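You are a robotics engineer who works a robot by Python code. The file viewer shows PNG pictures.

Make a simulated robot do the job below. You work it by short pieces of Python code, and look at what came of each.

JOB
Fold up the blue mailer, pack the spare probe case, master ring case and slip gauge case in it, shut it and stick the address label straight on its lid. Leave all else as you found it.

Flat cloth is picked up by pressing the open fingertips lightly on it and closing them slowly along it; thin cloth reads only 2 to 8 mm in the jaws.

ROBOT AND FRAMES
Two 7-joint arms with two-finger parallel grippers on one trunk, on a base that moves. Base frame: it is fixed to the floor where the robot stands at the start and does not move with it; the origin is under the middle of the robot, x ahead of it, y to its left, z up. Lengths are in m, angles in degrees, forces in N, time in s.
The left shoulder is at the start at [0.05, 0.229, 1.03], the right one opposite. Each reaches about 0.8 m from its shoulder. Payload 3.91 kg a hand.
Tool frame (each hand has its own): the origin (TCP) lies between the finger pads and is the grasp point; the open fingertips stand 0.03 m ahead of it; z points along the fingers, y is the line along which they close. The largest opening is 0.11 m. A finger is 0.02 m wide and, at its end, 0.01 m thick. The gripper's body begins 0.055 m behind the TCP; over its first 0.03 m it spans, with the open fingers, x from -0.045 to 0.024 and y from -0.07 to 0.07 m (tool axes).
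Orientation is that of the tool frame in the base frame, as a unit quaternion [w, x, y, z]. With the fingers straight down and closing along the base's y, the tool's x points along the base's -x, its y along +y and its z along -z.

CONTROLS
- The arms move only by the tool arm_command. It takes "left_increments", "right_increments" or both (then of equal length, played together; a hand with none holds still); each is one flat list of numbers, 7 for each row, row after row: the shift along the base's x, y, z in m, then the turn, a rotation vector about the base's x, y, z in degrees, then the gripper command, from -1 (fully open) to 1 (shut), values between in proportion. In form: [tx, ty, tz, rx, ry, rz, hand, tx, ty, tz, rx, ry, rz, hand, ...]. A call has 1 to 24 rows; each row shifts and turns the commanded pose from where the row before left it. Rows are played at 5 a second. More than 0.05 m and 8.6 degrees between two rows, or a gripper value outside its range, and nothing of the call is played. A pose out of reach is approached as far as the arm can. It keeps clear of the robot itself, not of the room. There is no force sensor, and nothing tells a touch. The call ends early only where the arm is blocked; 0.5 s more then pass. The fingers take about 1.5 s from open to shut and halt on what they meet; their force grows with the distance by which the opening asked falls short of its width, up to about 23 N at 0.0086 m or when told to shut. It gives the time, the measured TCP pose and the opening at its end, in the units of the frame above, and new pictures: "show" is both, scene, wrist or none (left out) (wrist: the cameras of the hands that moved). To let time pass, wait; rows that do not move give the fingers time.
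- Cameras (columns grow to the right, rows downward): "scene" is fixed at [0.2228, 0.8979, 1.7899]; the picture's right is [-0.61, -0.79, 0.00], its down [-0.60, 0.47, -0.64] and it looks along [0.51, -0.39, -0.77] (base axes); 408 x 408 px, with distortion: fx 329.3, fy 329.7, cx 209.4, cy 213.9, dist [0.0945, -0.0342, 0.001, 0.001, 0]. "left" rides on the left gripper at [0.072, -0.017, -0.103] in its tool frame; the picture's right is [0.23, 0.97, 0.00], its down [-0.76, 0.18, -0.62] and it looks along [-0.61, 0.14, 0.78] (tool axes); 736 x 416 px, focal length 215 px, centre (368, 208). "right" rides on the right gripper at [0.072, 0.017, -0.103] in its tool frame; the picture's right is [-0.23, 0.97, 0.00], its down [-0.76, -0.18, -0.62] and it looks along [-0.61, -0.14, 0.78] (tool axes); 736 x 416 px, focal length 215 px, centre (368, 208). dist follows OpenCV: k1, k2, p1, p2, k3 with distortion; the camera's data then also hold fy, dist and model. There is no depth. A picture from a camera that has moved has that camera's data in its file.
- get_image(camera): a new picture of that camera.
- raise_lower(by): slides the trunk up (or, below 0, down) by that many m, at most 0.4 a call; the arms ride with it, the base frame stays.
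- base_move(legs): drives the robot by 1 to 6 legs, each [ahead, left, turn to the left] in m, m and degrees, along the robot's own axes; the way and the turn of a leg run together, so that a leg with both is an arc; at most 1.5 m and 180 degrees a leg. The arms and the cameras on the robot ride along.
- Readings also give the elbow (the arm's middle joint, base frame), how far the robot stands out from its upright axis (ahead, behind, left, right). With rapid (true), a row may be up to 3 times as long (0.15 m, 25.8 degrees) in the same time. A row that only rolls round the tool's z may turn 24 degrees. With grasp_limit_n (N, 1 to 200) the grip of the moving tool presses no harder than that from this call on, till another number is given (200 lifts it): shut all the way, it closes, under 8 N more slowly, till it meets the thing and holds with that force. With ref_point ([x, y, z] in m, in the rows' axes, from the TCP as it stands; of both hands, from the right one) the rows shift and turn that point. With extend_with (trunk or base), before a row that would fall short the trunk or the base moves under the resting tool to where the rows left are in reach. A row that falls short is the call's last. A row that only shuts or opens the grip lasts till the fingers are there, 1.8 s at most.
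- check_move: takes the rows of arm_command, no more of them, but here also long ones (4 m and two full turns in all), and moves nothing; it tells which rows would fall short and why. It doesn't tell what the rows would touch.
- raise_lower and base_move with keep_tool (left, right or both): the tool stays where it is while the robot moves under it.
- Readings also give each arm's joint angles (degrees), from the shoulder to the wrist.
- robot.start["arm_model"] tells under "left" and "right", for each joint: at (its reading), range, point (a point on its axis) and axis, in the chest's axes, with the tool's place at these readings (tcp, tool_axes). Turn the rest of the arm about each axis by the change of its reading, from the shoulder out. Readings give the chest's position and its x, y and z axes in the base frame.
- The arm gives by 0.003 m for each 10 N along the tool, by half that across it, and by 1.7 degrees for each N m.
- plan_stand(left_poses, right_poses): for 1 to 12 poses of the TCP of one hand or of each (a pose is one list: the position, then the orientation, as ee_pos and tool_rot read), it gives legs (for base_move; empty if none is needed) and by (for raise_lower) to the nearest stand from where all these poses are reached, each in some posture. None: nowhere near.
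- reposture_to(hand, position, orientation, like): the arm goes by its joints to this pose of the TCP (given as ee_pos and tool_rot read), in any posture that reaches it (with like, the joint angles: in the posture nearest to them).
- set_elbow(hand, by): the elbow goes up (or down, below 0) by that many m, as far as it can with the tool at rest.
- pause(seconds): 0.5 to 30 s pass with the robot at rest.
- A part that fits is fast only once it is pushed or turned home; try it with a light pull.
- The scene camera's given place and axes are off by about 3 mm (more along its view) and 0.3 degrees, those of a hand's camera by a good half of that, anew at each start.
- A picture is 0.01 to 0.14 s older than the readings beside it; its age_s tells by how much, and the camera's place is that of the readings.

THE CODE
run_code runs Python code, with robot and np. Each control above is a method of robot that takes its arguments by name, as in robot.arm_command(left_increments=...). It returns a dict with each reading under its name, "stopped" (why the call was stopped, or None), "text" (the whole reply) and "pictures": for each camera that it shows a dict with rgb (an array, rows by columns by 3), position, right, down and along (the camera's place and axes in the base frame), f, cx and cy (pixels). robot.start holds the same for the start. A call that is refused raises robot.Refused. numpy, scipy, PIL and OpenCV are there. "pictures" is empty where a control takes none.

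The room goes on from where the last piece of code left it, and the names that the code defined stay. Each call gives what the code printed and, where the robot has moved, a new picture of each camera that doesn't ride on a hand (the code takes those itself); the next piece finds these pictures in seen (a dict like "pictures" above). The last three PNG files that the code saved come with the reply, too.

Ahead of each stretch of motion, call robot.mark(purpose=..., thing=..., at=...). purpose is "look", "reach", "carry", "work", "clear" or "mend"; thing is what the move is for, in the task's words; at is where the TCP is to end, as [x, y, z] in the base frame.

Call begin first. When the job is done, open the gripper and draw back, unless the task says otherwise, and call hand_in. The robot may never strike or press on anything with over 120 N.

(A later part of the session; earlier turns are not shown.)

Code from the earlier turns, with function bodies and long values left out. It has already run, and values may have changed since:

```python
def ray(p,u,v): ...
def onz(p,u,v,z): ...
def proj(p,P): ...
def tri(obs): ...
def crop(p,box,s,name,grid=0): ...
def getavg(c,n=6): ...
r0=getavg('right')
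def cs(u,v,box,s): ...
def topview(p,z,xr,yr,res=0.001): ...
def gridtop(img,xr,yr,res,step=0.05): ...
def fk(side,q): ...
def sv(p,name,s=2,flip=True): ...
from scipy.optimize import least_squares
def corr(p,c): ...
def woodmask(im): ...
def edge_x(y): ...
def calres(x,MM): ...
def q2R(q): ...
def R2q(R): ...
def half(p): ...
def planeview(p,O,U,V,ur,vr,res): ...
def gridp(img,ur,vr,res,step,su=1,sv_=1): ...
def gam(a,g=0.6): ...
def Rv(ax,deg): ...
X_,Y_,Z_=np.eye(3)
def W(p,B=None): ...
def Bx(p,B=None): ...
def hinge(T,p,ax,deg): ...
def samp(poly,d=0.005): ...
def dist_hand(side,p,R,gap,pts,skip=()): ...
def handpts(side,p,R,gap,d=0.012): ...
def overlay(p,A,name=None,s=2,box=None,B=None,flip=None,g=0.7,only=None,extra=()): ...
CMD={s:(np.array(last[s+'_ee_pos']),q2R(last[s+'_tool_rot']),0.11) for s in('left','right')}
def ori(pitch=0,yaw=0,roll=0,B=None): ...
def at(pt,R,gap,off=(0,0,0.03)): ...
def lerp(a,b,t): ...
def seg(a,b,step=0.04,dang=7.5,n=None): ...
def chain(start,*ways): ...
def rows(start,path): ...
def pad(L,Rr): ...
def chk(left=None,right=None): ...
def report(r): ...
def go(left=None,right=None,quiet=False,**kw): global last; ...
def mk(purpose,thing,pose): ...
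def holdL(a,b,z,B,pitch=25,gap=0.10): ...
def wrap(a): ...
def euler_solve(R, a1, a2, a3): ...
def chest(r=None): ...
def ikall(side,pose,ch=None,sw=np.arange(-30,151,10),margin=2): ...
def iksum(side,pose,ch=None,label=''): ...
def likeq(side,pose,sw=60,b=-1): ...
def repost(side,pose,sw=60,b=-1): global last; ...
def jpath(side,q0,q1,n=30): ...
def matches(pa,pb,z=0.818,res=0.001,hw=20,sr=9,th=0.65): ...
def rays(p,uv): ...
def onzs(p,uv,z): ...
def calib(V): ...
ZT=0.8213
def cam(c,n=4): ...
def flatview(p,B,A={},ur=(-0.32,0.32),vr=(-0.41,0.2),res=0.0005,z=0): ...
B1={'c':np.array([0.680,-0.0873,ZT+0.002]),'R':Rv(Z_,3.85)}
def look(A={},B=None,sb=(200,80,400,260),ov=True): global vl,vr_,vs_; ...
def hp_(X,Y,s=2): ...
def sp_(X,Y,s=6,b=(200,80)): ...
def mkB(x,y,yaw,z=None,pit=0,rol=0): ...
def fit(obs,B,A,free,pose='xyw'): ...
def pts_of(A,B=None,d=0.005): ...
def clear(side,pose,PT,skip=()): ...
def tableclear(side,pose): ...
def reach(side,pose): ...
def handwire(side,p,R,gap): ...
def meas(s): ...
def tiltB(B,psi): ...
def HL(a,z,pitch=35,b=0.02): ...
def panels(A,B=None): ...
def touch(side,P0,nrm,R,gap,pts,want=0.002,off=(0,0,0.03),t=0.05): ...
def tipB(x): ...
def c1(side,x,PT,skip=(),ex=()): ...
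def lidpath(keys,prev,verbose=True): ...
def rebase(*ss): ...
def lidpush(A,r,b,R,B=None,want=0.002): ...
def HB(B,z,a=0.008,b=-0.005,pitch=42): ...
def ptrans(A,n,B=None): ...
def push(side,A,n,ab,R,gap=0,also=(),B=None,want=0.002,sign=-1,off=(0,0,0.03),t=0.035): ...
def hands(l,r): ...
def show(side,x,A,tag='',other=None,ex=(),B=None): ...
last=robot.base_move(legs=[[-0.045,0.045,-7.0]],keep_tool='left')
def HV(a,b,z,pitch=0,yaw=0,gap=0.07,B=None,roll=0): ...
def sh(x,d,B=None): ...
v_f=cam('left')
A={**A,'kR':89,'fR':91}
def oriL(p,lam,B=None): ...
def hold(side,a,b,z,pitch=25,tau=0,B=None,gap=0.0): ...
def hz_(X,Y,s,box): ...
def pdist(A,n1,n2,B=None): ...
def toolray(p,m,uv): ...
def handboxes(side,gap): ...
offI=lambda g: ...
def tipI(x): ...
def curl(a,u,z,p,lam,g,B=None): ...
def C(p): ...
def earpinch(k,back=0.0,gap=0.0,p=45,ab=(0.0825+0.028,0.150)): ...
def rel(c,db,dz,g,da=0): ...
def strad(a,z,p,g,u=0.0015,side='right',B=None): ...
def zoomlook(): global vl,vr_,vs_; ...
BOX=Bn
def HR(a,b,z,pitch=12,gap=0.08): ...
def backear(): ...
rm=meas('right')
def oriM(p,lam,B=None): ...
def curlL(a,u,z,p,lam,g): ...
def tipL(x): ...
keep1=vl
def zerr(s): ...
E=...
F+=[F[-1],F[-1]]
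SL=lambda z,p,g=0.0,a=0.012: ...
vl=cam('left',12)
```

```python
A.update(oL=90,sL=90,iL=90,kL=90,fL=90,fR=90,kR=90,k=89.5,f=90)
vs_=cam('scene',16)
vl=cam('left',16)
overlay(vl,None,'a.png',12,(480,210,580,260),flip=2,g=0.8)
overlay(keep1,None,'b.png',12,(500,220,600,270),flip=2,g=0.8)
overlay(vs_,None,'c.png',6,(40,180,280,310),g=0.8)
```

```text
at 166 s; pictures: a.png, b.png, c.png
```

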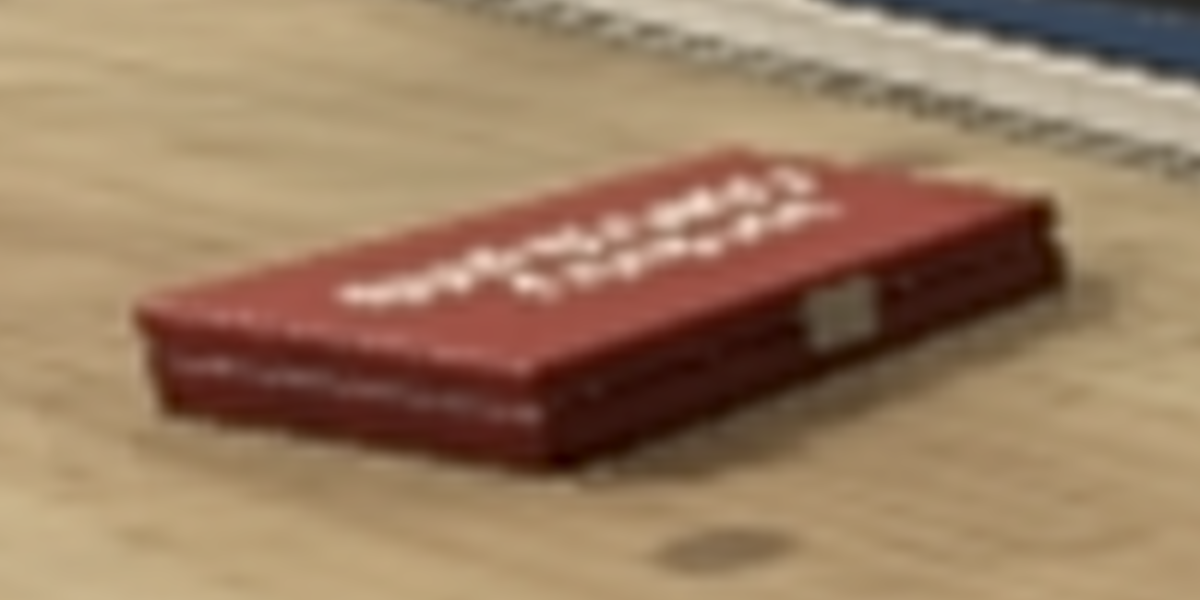

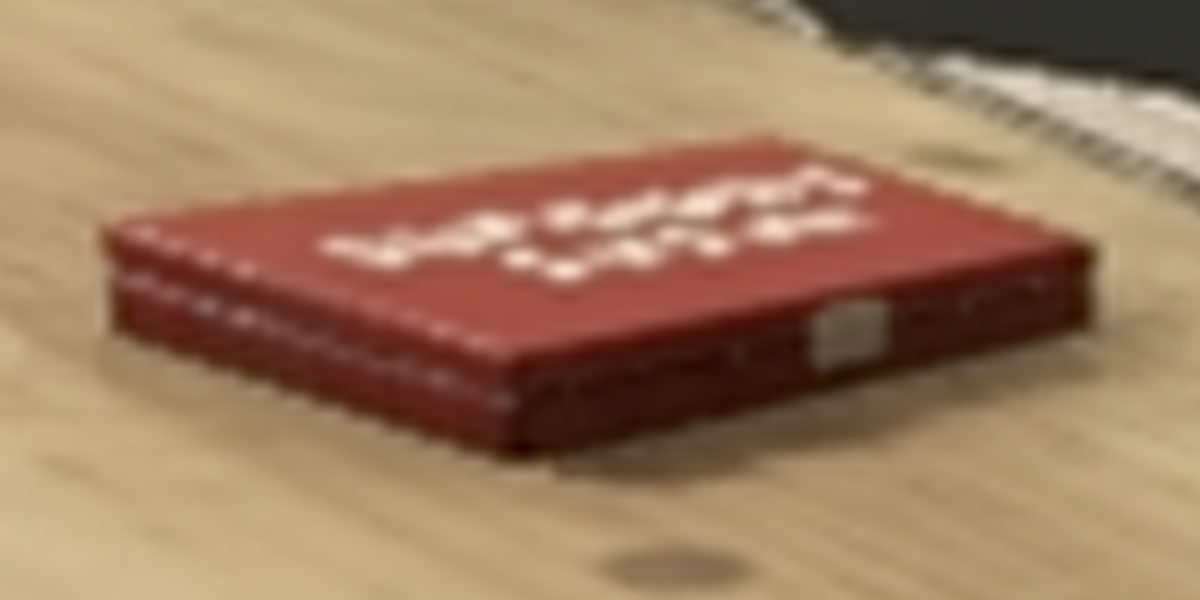

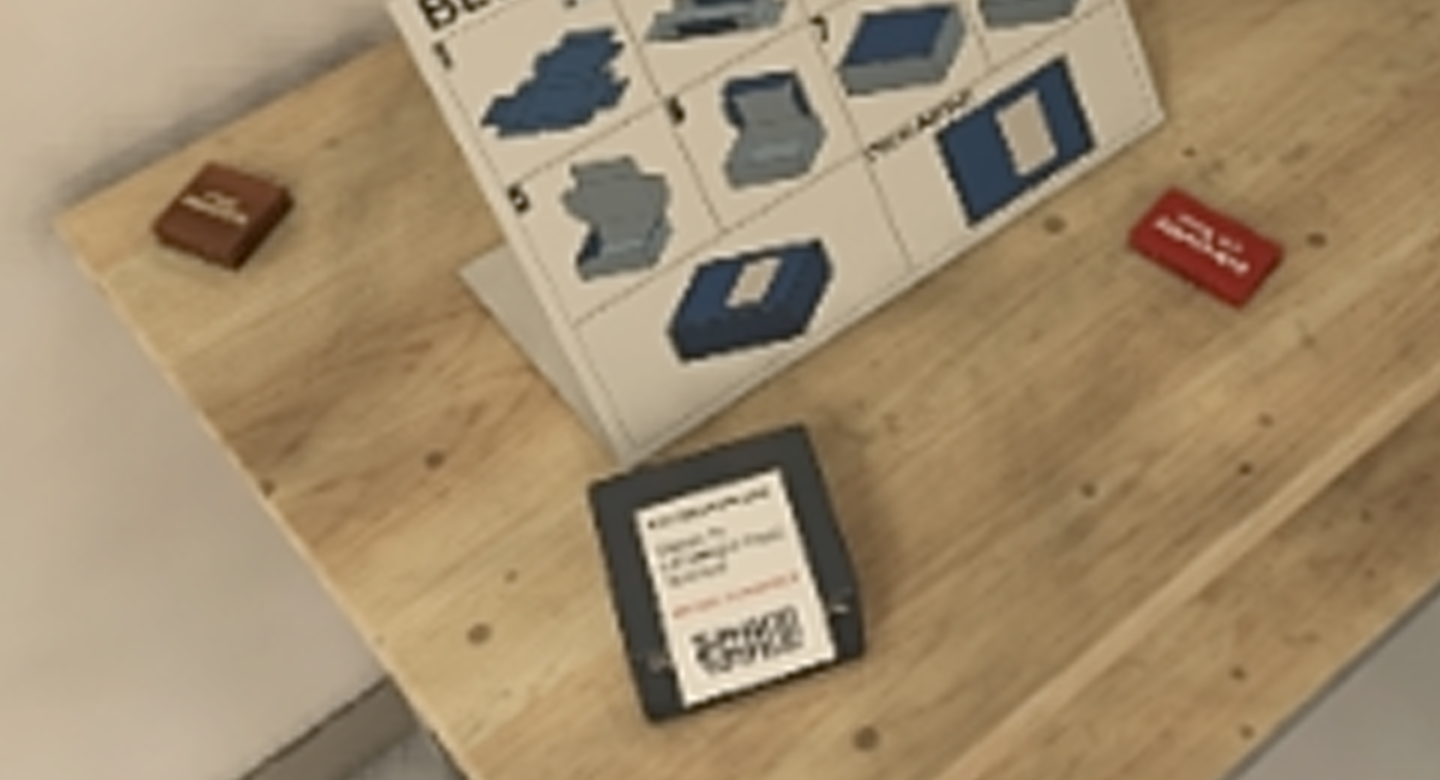

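```python
look(A,BOX,sb=(200,80,400,260))
```

```text
at 166 s; pictures: a.png, b.png, c.png
```

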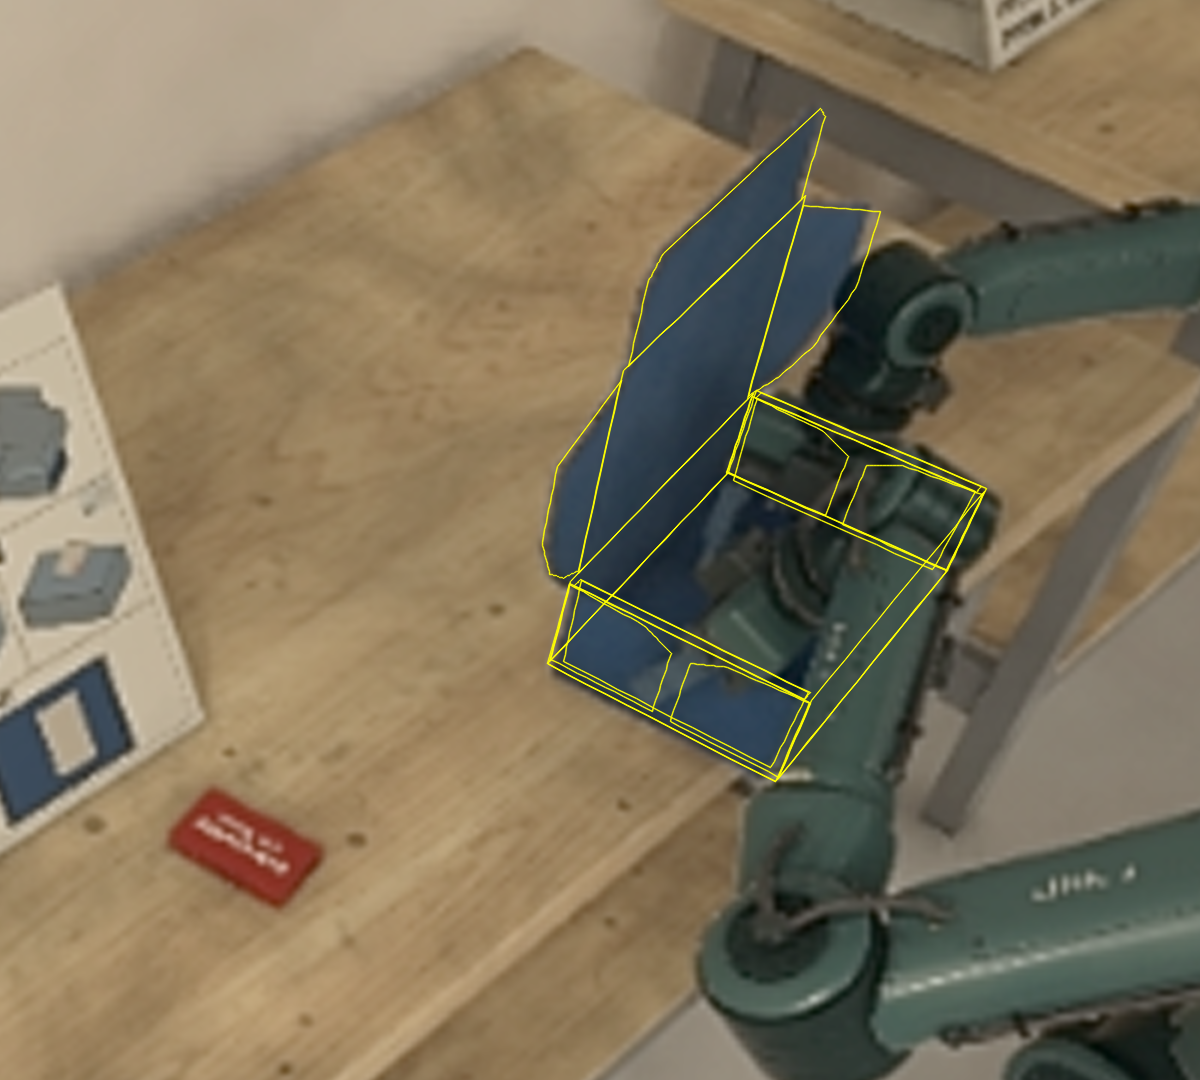

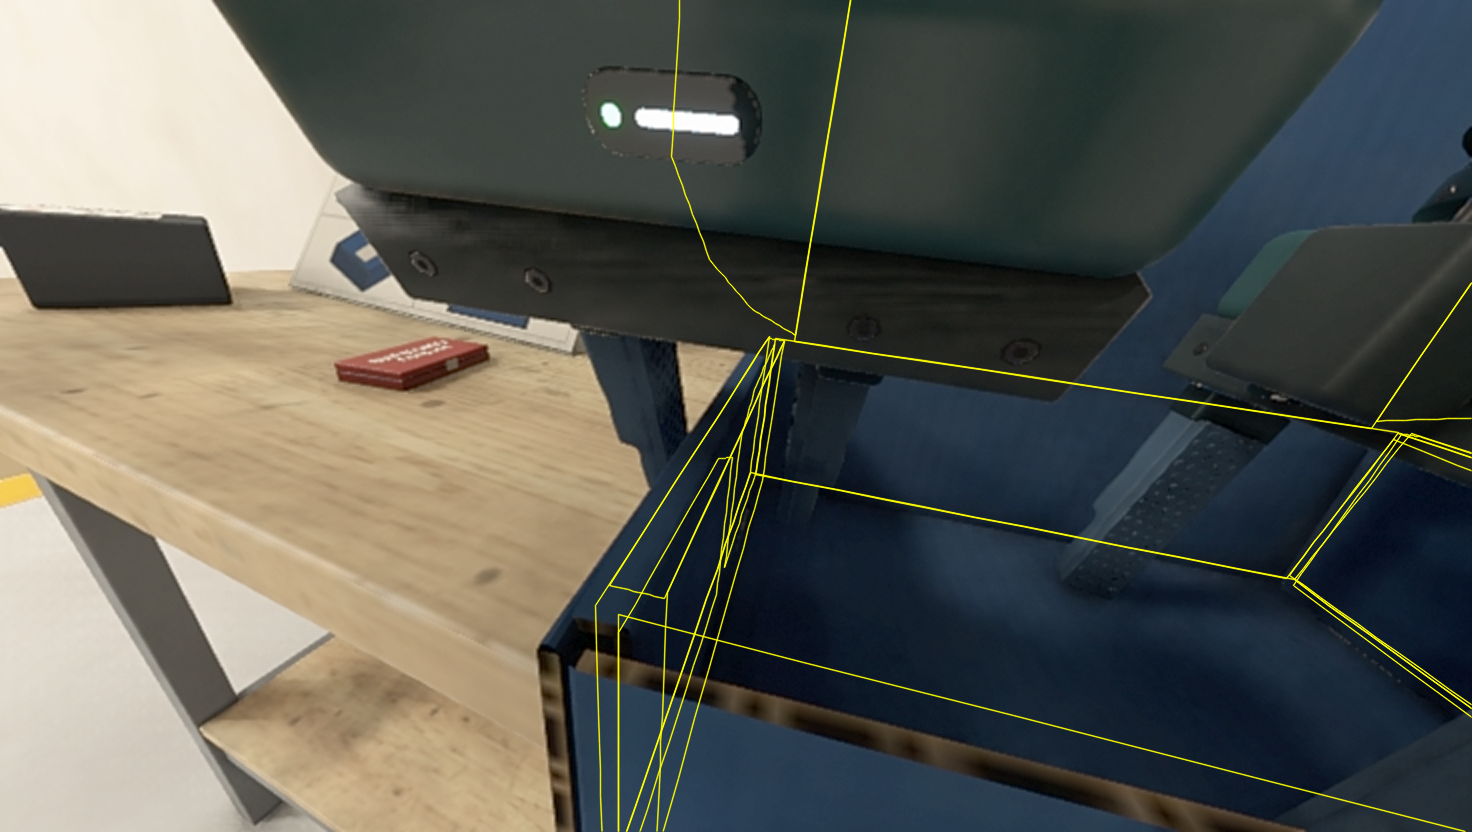

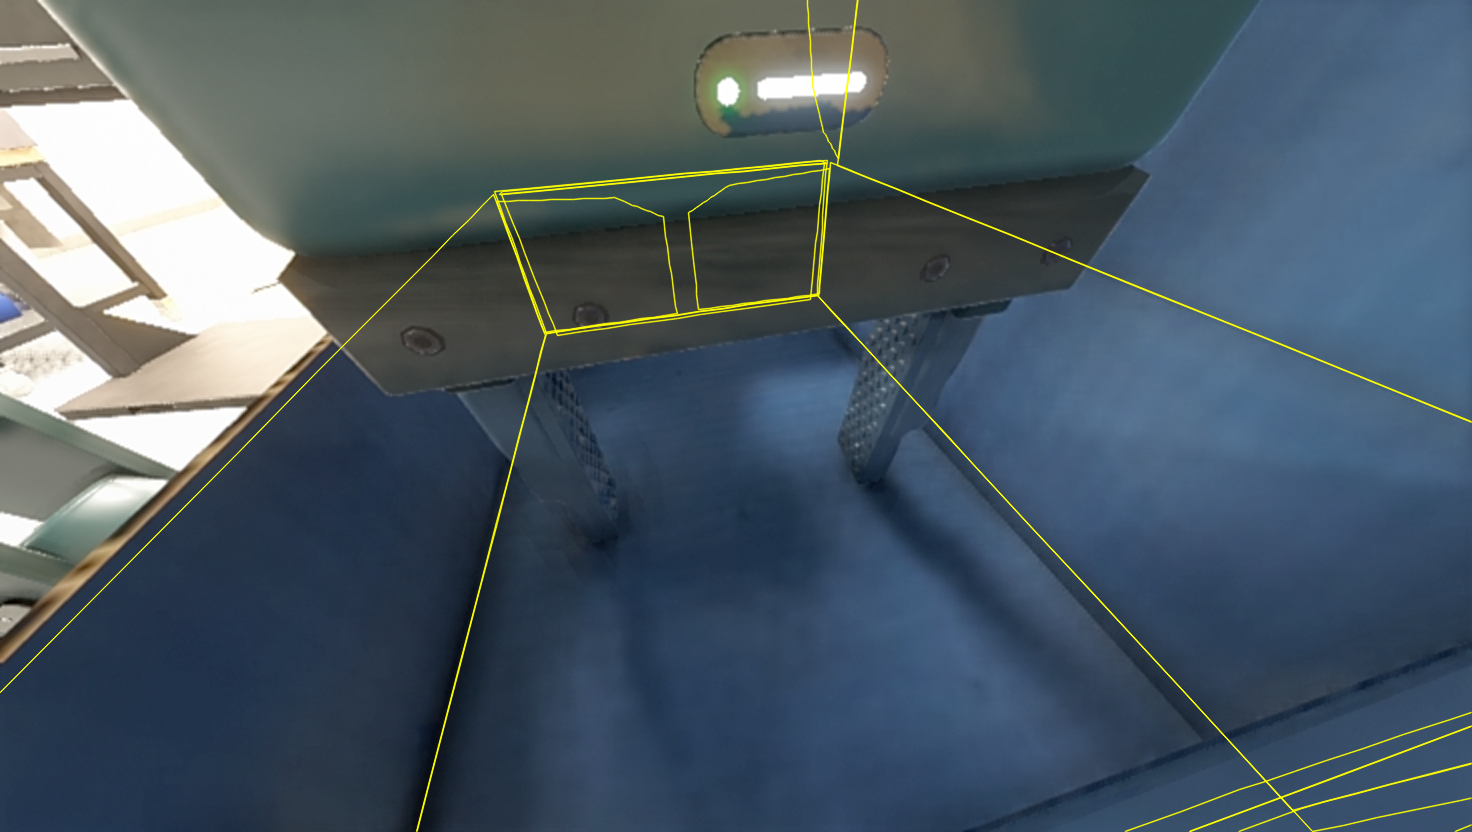

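```python
pl=vl
obsR=[]
b1=(480,210,580,260);b2=(500,220,600,270)
# corner order: 0 near-left,1 near-right,2 far-right,3 far-left
topL=[(133,312),(540,378),(1055,203),(735,145)];botL=[(165,412),(552,470),(1068,283)]
topK=[(100,232),(515,362),(1097,243),(770,133)];botK=[(112,332),(512,462),(1095,325)]
for i,u in enumerate(topL): obsR.append((pl,i,1,hz_(*u,12,b1)))
for i,u in enumerate(botL): obsR.append((pl,i,0,hz_(*u,12,b1)))
for i,u in enumerate(topK): obsR.append((keep1,i,1,hz_(*u,12,b2)))
for i,u in enumerate(botK): obsR.append((keep1,i,0,hz_(*u,12,b2)))
for i,u in zip([3,2,1,0],[(1128,238),(1175,185),(1283,252),(1240,303)]): obsR.append((vs_,i,1,np.array(sp_(*u,6,(40,180)))))
def cub(v,z0=None):
    x,y,w,L,Wd,H=v[:6];z0=ZT if z0 is None else z0
    c=np.array([[-L/2,Wd/2],[-L/2,-Wd/2],[L/2,-Wd/2],[L/2,Wd/2]])
    P=np.c_[c,np.zeros(4)]@Rv(Z_,w).T+[x,y,z0]
    return np.array([P,P+[0,0,H]])
def fitcub(obs,v0,z0=None):
    f=lambda v:np.concatenate([proj(p,cub(v,z0)[t,i])[0]-uv for p,i,t,uv in obs])
    s=least_squares(f,v0,x_scale=[.001,.001,1,.001,.001,.001],loss='soft_l1')
    print(np.round(s.x,4),np.round(np.linalg.norm(s.fun.reshape(-1,2),axis=1),1));return s.x
RED=fitcub(obsR,[0.77,0.33,15,0.085,0.05,0.012])
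_=fitcub(obsR[:7],RED);_=fitcub(obsR[7:14],RED)
for u in [(1128,238),(1175,185),(1283,252),(1240,303)]: print(onz(vs_,*sp_(*u,6,(40,180)),ZT+RED[5]))
overlay(vs_,None,'a.png',s=6,box=(40,150,260,330),g=0.8)
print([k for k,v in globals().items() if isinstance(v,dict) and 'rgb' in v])
```

```text
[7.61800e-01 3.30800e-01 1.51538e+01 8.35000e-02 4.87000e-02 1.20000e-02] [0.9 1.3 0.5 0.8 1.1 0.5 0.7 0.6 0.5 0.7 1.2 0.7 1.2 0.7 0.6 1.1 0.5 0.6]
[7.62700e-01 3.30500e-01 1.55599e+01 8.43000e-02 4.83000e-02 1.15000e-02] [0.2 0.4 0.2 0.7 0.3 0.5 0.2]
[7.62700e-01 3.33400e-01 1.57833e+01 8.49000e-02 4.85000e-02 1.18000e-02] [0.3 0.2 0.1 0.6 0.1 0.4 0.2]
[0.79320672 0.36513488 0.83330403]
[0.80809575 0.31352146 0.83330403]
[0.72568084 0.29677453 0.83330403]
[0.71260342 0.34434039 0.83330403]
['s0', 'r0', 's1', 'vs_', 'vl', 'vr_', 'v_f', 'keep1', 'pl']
at 166 s; pictures: a.png
```

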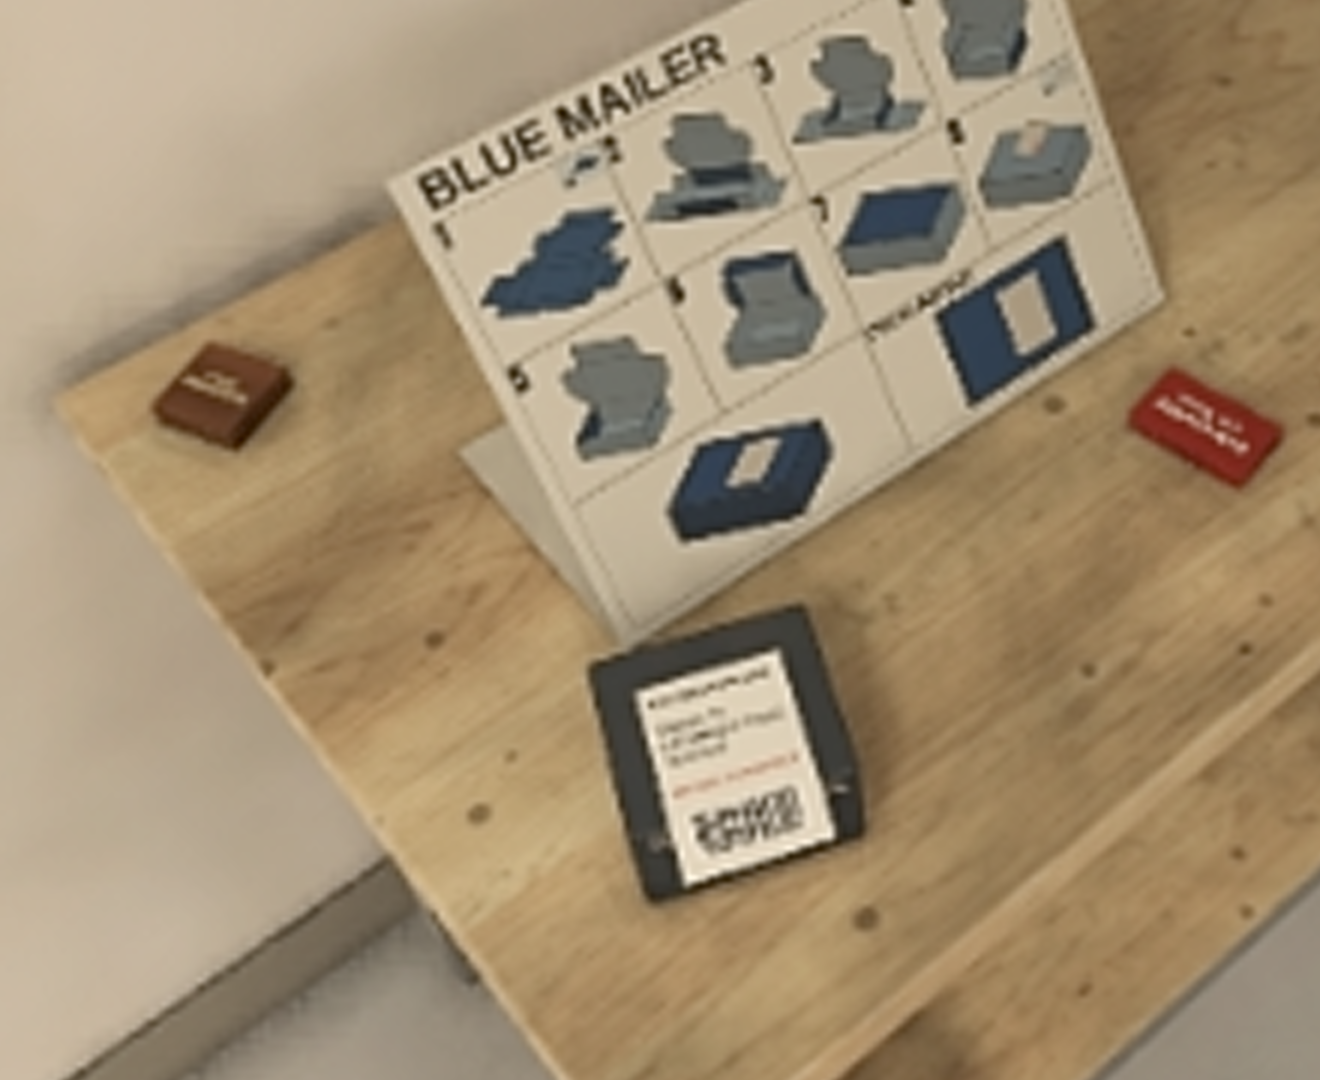

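```python
for k in ['r0','v_f','keep1']:
    p=globals()[k];print(k,p['position'],p['along'],p.get('cam'),proj(p,np.array([[1.18,0.41,ZT+0.01]])))
overlay(r0,None,'a.png',flip=2);overlay(v_f,None,'b.png',flip=2);overlay(keep1,None,'c.png',flip=2)
print(robot.start['pictures'].keys())
```

```text
r0 [0.2796 0.0297 1.1919] [ 0.608  -0.1426 -0.781 ] right [[527.70799533 316.17713811]]
v_f [ 0.61501201 -0.02496307  0.95730919] [ 0.52387591  0.35217555 -0.77558134] left [[383.69819667 393.6972742 ]]
keep1 [ 0.56543785 -0.01258102  0.96244533] [ 0.88991749  0.28332972 -0.35745088] left [[418.3814136  264.73538456]]
dict_keys(['scene', 'right', 'left'])
at 166 s; pictures: a.png, b.png, c.png
```

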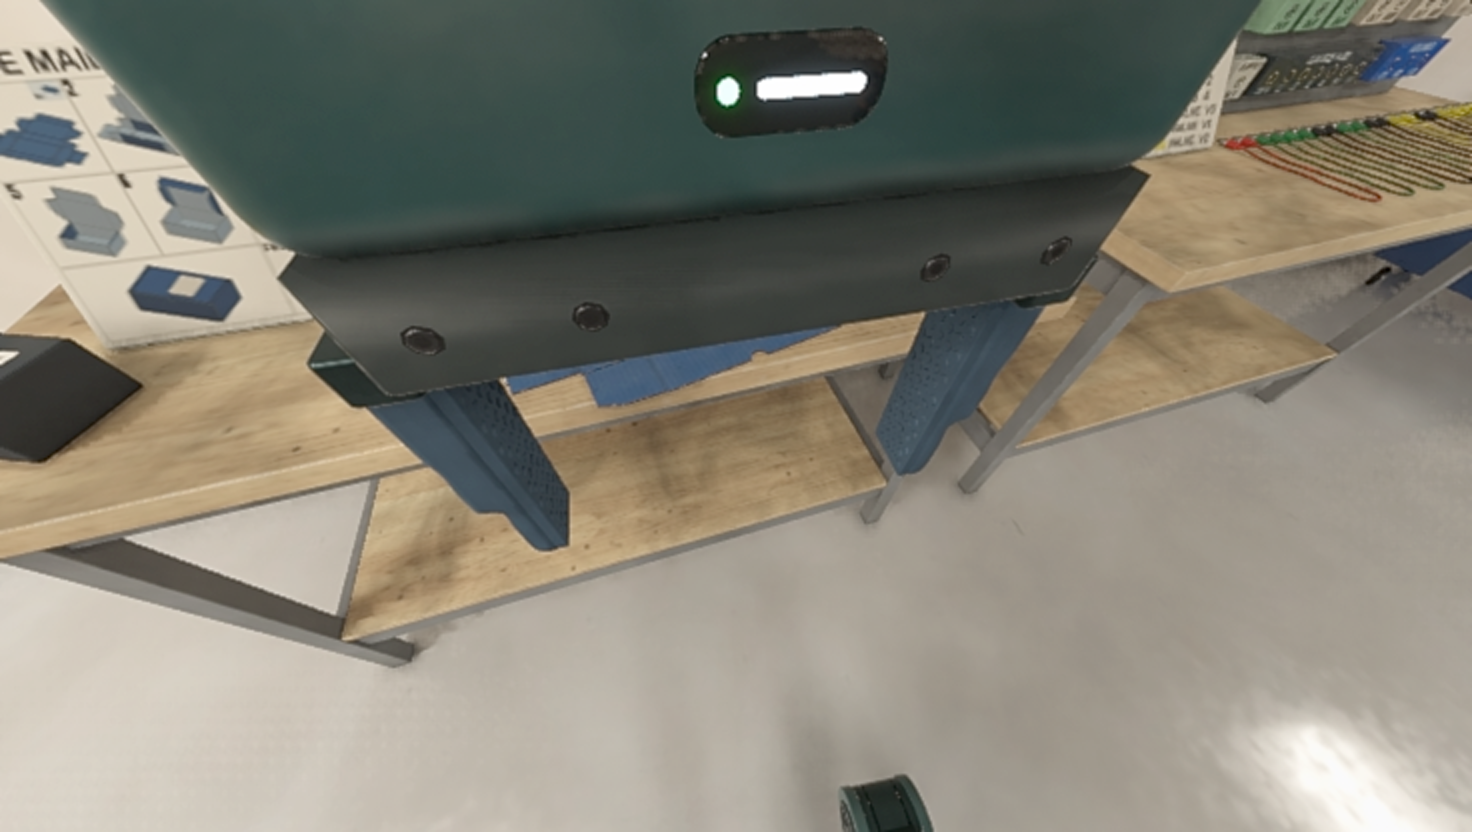

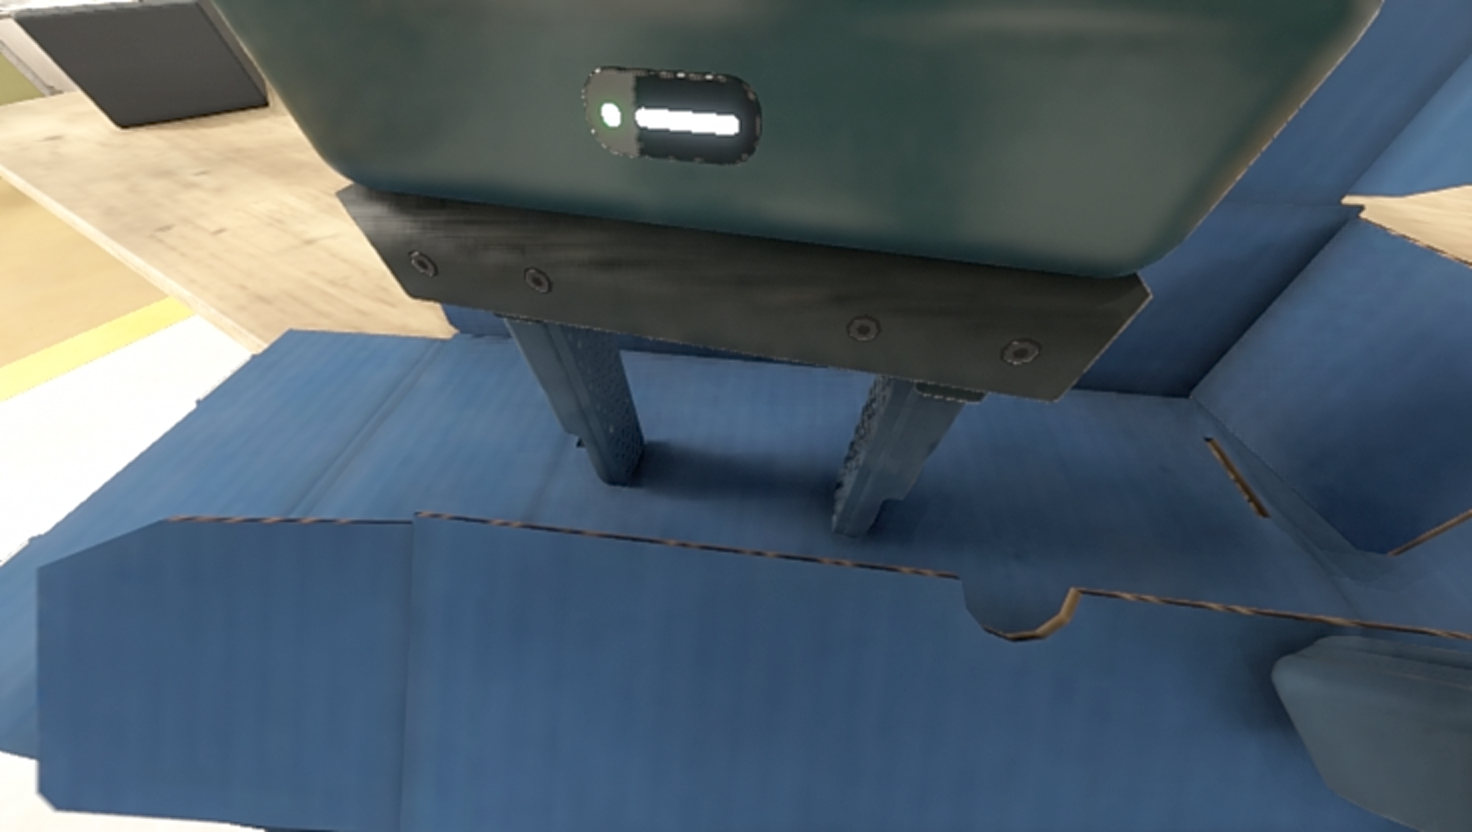

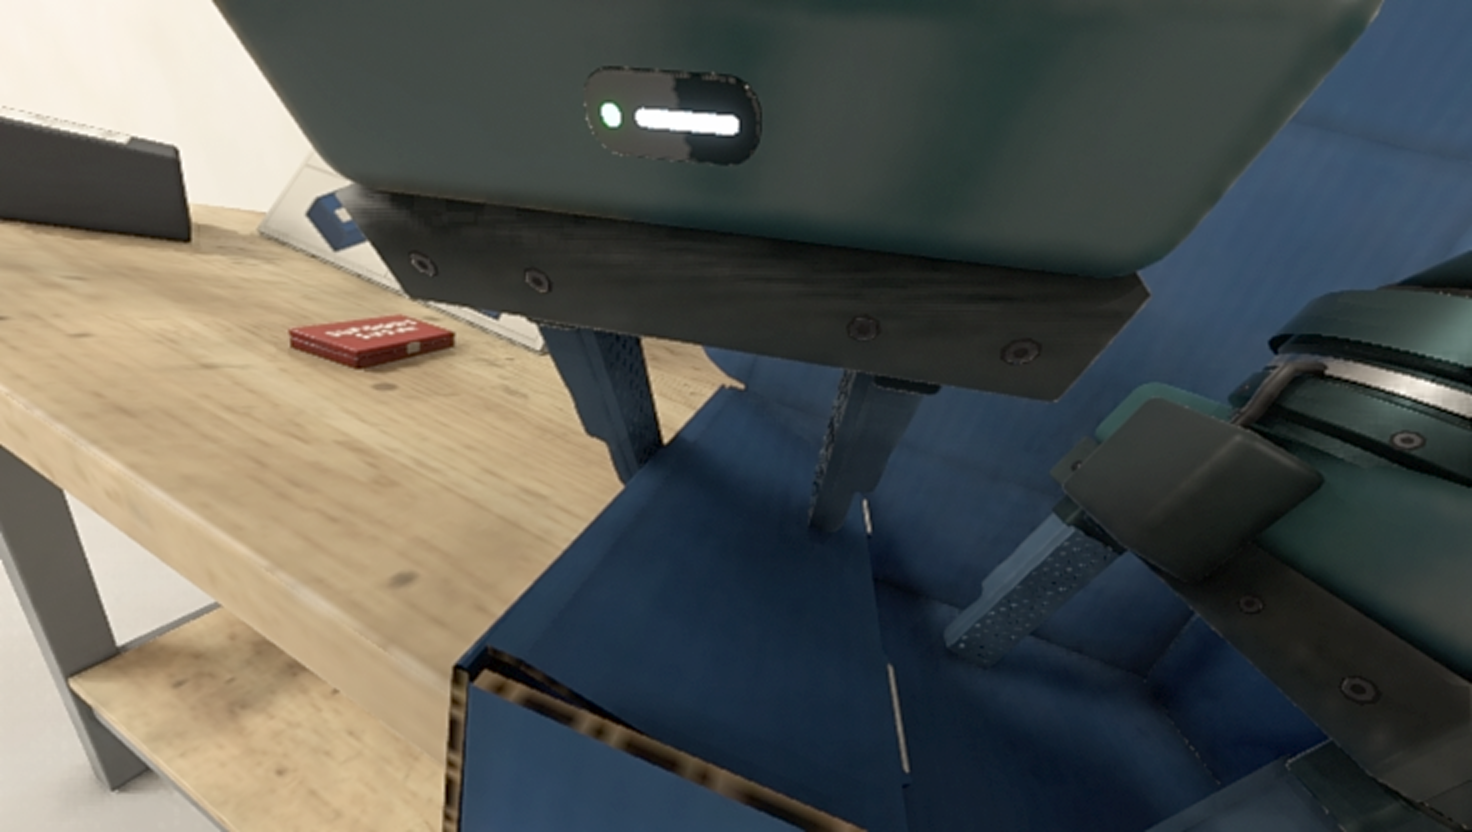

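```python
o=(40,150)
for n,u,z in [('wall base',(190,1078),0),('wall base',(410,925),0),('tbl back-left',(55,402),ZT),('tbl left edge',(550,1078),ZT),('tbl back',(400,225),ZT),('board BL',(622,645),ZT),('board BR',(1165,298),ZT),('stand L',(460,452),ZT)]:
    P=onz(vs_,*sp_(*u,6,o),z);print(n,P,Bx(P,B1))
overlay(vs_,None,'a.png',s=3,g=0.8)
overlay(vs_,None,'b.png',s=24,box=(58,198,98,232),g=0.7)
overlay(vs_,None,'c.png',s=16,box=(130,240,195,310),g=0.6)
print({k:v for k,v in last.items() if k not in('pictures','text')})
```

```text
wall base [1.22799343e+00 1.05721243e+00 2.22044605e-16] [ 0.6236046   1.10513474 -0.8233    ]
wall base [1.23761153e+00 8.40169089e-01 2.22044605e-16] [ 0.6186277   0.88793541 -0.8233    ]
tbl back-left [1.22452618 0.87873949 0.8213    ] [ 0.60816168  0.92729738 -0.002     ]
tbl left edge [0.65720163 0.84911042 0.8213    ] [ 0.040128    0.93582797 -0.002     ]
tbl back [1.23624255 0.64051856 0.8213    ] [ 0.60385635  0.68882737 -0.002     ]
board BL [0.85117592 0.69559092 0.8213    ] [ 0.22335653  0.76963059 -0.002     ]
board BR [0.86390925 0.27296992 0.8213    ] [ 0.2076844   0.34710836 -0.002     ]
stand L [1.03479365 0.701811   0.8213    ] [ 0.40697753  0.7635077  -0.002     ]
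{'stopped': None, 't': 165.5, 'left_ee_pos': [0.6738, 0.0401, 0.885], 'left_tool_rot': [0.248, -0.104, 0.963, 0.028], 'left_finger_gap': 0.0337, 'left_joint angles': [46.0, 33.5, -65.7, 115.5, 28.2, -93.4, 71.4], 'left_elbow': [0.4374, 0.2764, 1.0017], 'right_ee_pos': [0.7085, -0.1046, 0.8539], 'right_tool_rot': [-0.069, 0.775, -0.622, -0.086], 'right_finger_gap': 0.0796, 'right_joint angles': [59.6, 21.1, -73.7, 86.3, 68.7, -81.6, -34.6], 'right_elbow': [0.5894, -0.4135, 1.038], "left joints allow a turn about the tool's z of": [290.0, -150.0], 'trunk travel left (down, up)': [-0.402, 0.101], 'robot x, y, heading': [0.2438, -0.139, 7.4], 'stands out': [0.527, 0.295, 0.452, 0.39], 'chest position': [0.2394, -0.1388, 1.182], 'chest axes': [[0.9909, 0.1347, 0.0016], [-0.1347, 0.9909, -0.0002], [-0.0016, 0.0, 1.0]]}
at 166 s; pictures: a.png, b.png, c.png
```

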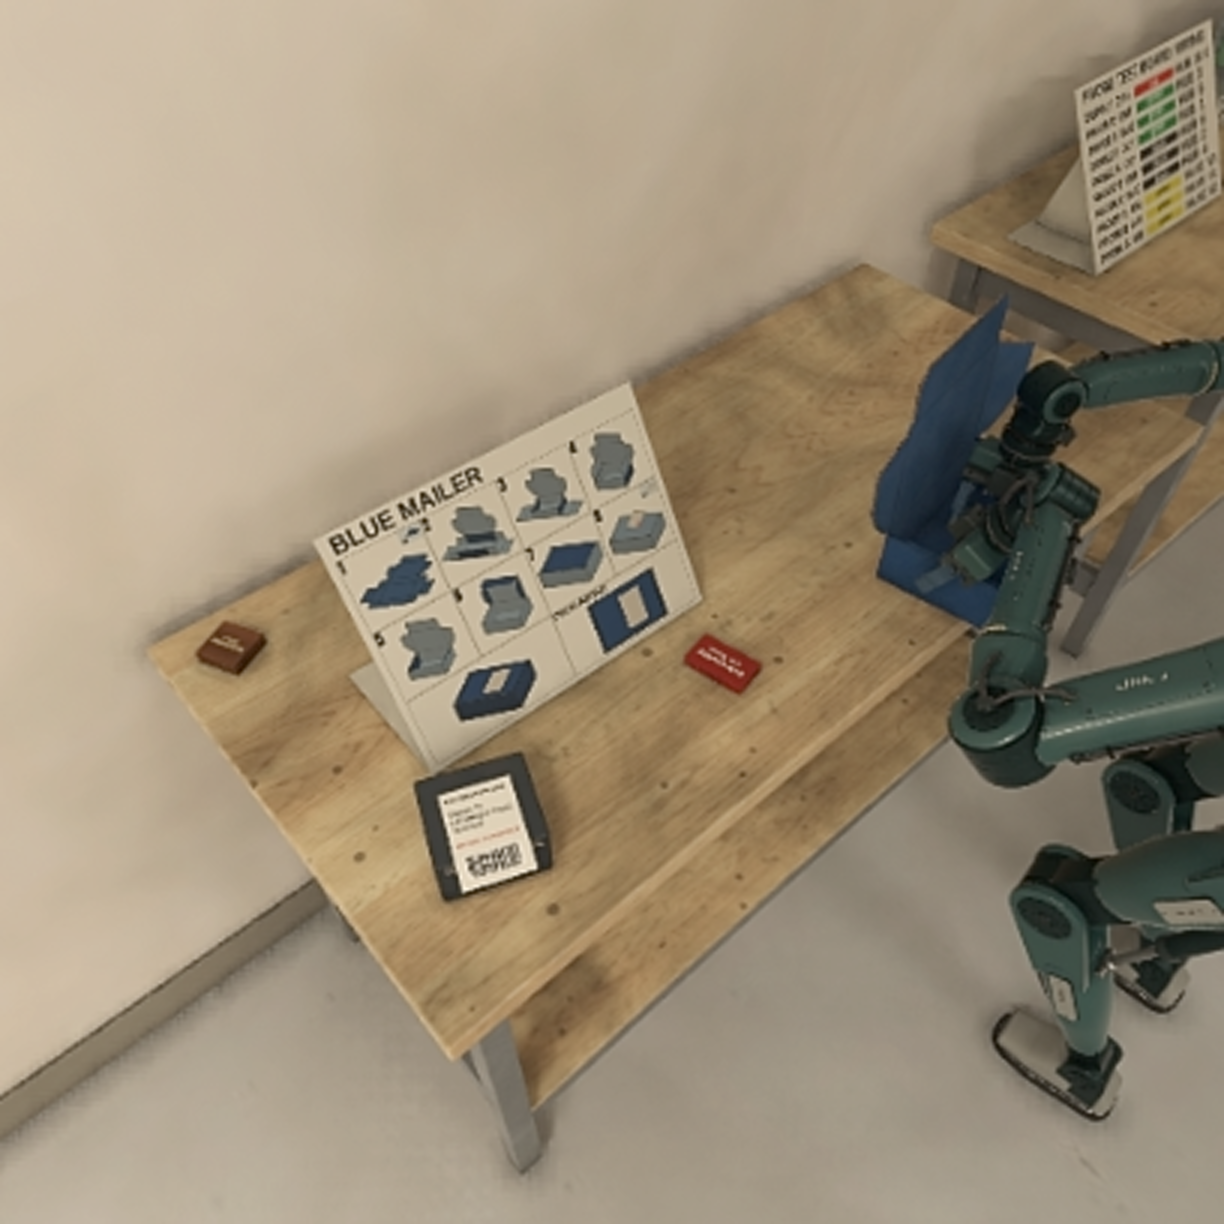

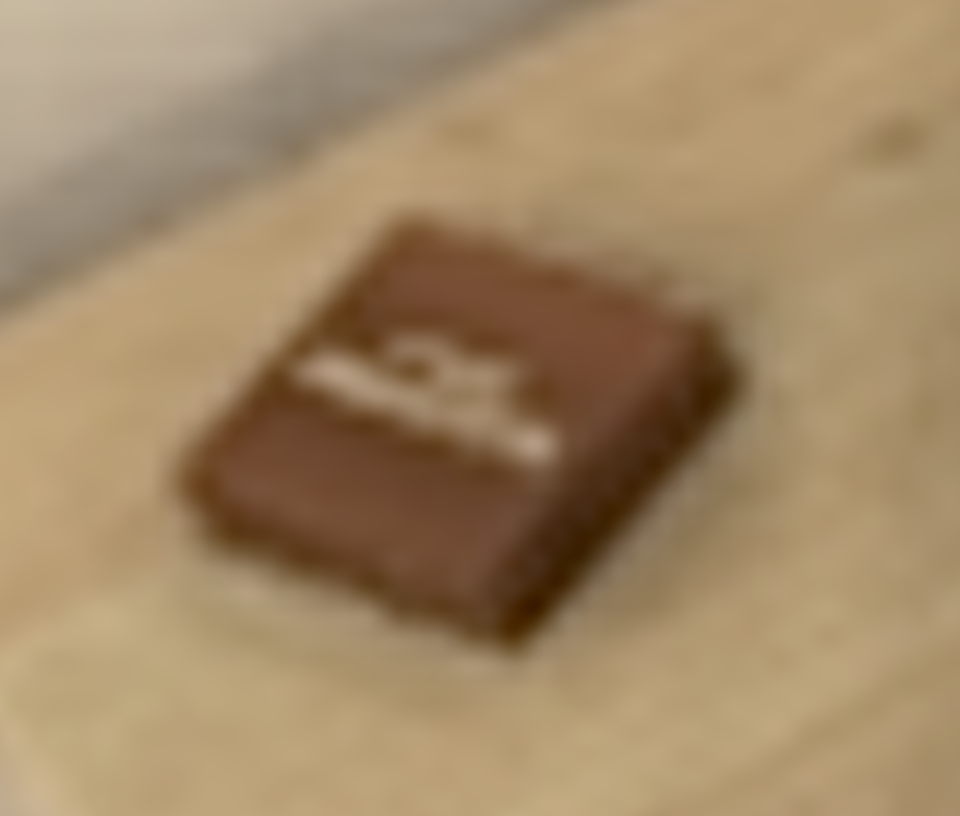

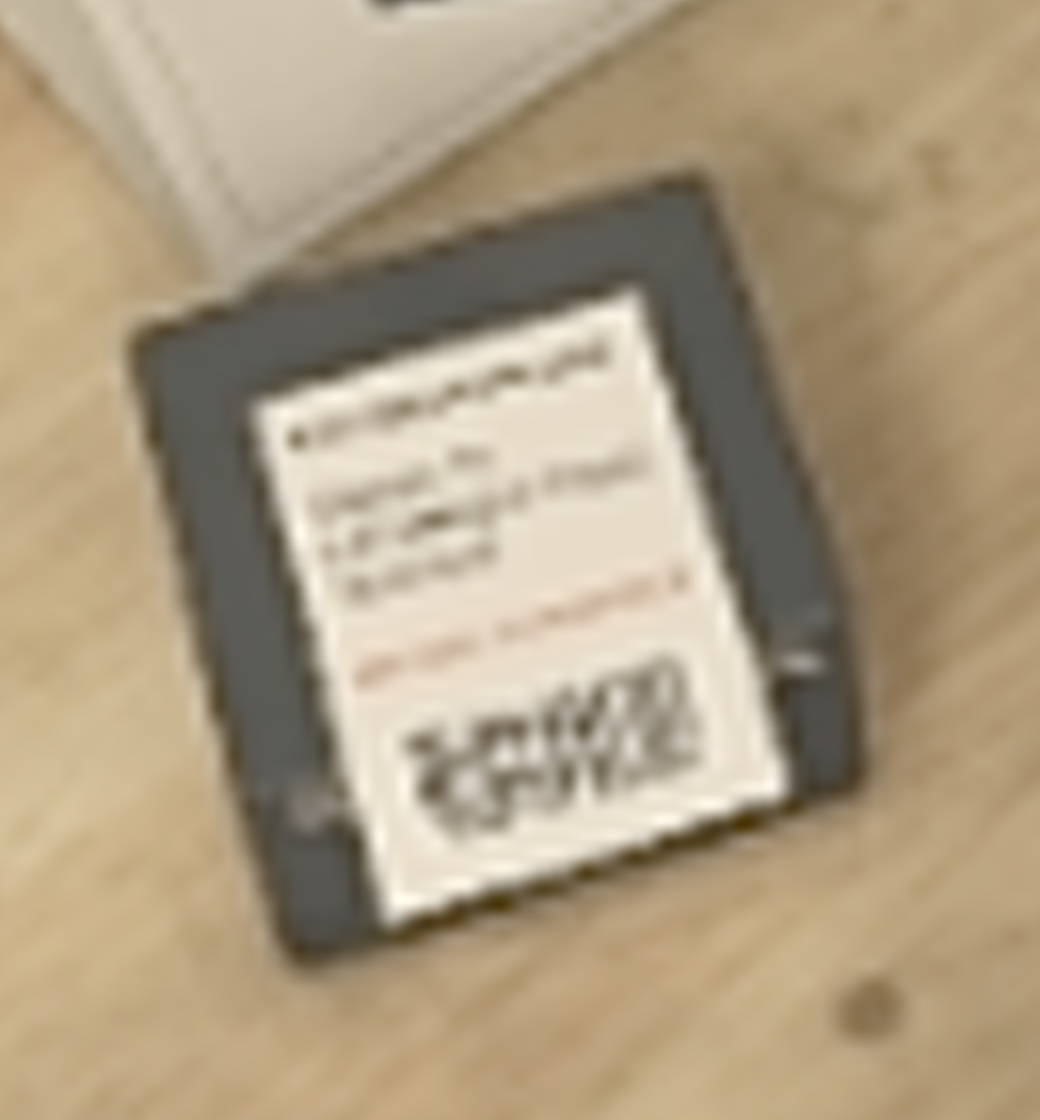

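```python
bl=onz(vs_,*sp_(622,645,6,o),ZT);br=onz(vs_,*sp_(1165,298,6,o),ZT)
e=(bl-br)/np.linalg.norm(bl-br);bk=np.cross(e,Z_)
def f(v):
    d=v[0]*(np.sin(np.radians(v[1]))*bk+np.cos(np.radians(v[1]))*Z_)
    return np.r_[proj(vs_,bl+d)[0]-sp_(313,540,3,(0,0)),proj(vs_,br+d)[0]-sp_(628,381,3,(0,0))]
s=least_squares(f,[0.3,20]);d=s.x[0]*(np.sin(np.radians(s.x[1]))*bk+np.cos(np.radians(s.x[1]))*Z_)
print(s.x,s.fun,bl+d,br+d);BOARD=np.array([bl,br,br+d,bl+d])
ob=[(vs_,0,1,(175,478)),(vs_,1,1,(495,585)),(vs_,2,1,(715,310)),(vs_,3,1,(402,205)),(vs_,1,0,(520,660)),(vs_,2,0,(752,378)),(vs_,0,0,(205,545))]
obB=[(p,(i+3)%4,t,np.array(sp_(*u,24,(58,198)))) for p,i,t,u in ob]
BROWN=fitcub(obB,[1.17,0.79,20,0.06,0.06,0.02])
B2=mkB(0.765,-0.082,3.85)
def carryB(pose,Ba,Bb,dz=0): return (W(Bx(pose[0],Ba),Bb)+[0,0,dz],Bb['R']@Ba['R'].T@pose[1],pose[2])
Lp=(CMD['left'][0],CMD['left'][1],0.0)
L2=carryB(Lp,BOX,B2,0.001)
R1=sh(CMD['right'],[0,-0.002,0.012]);R2=sh(CMD['right'],[-0.005,-0.025,0.105])
def rob(): 
    x,y,h=last['robot x, y, heading'];return mkB(x,y,h,0)
RB=rob()
RT=(W([0.34,-0.17,1.02],RB),ori(30,45,0,RB),0.095)
pr=chain(CMD['right'],(R1,0.012),R2,RT)
for x in pr: show('right',x,A,'R',other=CMD['left'])
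chk(None,pr)
```

```text
[ 0.29779343 30.66942683] [-0.55077047 -0.21567599  0.41757162  0.40594817] [1.00300669 0.70016549 1.07743945] [1.01574002 0.27754449 1.07743945]
[1.1584e+00 7.9640e-01 3.0806e+01 5.7400e-02 5.8800e-02 1.7100e-02] [0.3 0.2 0.2 0.2 0.4 0.1 0.1]
R [ 0.    -0.021  0.   ] g0.080 | fing base:tip+ -2 | body oR:cam 21 | rch 0.47 tbl 0.000 hand 0.060
R [-0.    -0.022  0.006] g0.080 | fing base:tip+ 5 | body lid:body 24 | rch 0.47 tbl 0.006 hand 0.060
R [-0.002 -0.03   0.037] g0.080 | fing f:fin+ 26 | body lid:body 27 | rch 0.46 tbl 0.037 hand 0.067
R [-0.003 -0.038  0.068] g0.080 | fing f:tip+ 29 | body lid:body 30 | rch 0.45 tbl 0.068 hand 0.074
R [-0.005 -0.045  0.099] g0.080 | fing lid:fin- 35 | body lid:body 33 | rch 0.44 tbl 0.099 hand 0.085
R [-0.02  -0.057  0.108] g0.082 | fing f:tip+ 33 | body dR:body 50 | rch 0.42 tbl 0.107 hand 0.101
R [-0.036 -0.07   0.117] g0.084 | fing f:tip+ 39 | body dR:body 61 | rch 0.39 tbl 0.115 hand 0.115
R [-0.051 -0.082  0.126] g0.086 | fing f:tip+ 49 | body dR:body 73 | rch 0.36 tbl 0.123 hand 0.124
R [-0.066 -0.095  0.135] g0.087 | fing sR:tip- 58 | body dR:body 88 | rch 0.33 tbl 0.131 hand 0.133
R [-0.082 -0.108  0.144] g0.089 | fing oR:tip- 68 | body dR:body 103 | rch 0.30 tbl 0.140 hand 0.144
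R [-0.097 -0.121  0.153] g0.091 | fing oR:tip- 81 | body dR:body 123 | rch 0.28 tbl 0.149 hand 0.156
R [-0.112 -0.134  0.162] g0.093 | fing oR:tip- 96 | body dR:body 148 | rch 0.25 tbl 0.158 hand 0.170
R [-0.127 -0.148  0.171] g0.095 | fing oR:tip- 114 | body dR:body 175 | rch 0.23 tbl 0.168 hand 0.181
right hand would fall short: row 13 (row 13: joint 4 at its end (1 is at the shoulder); short by 0.006 m and 2.0 degrees; the last pose is in reach with the trunk moved by -0.05 m; with extend_with the robot looks for a place from which the rows are in reach)
at 166 s; pictures: scene
```

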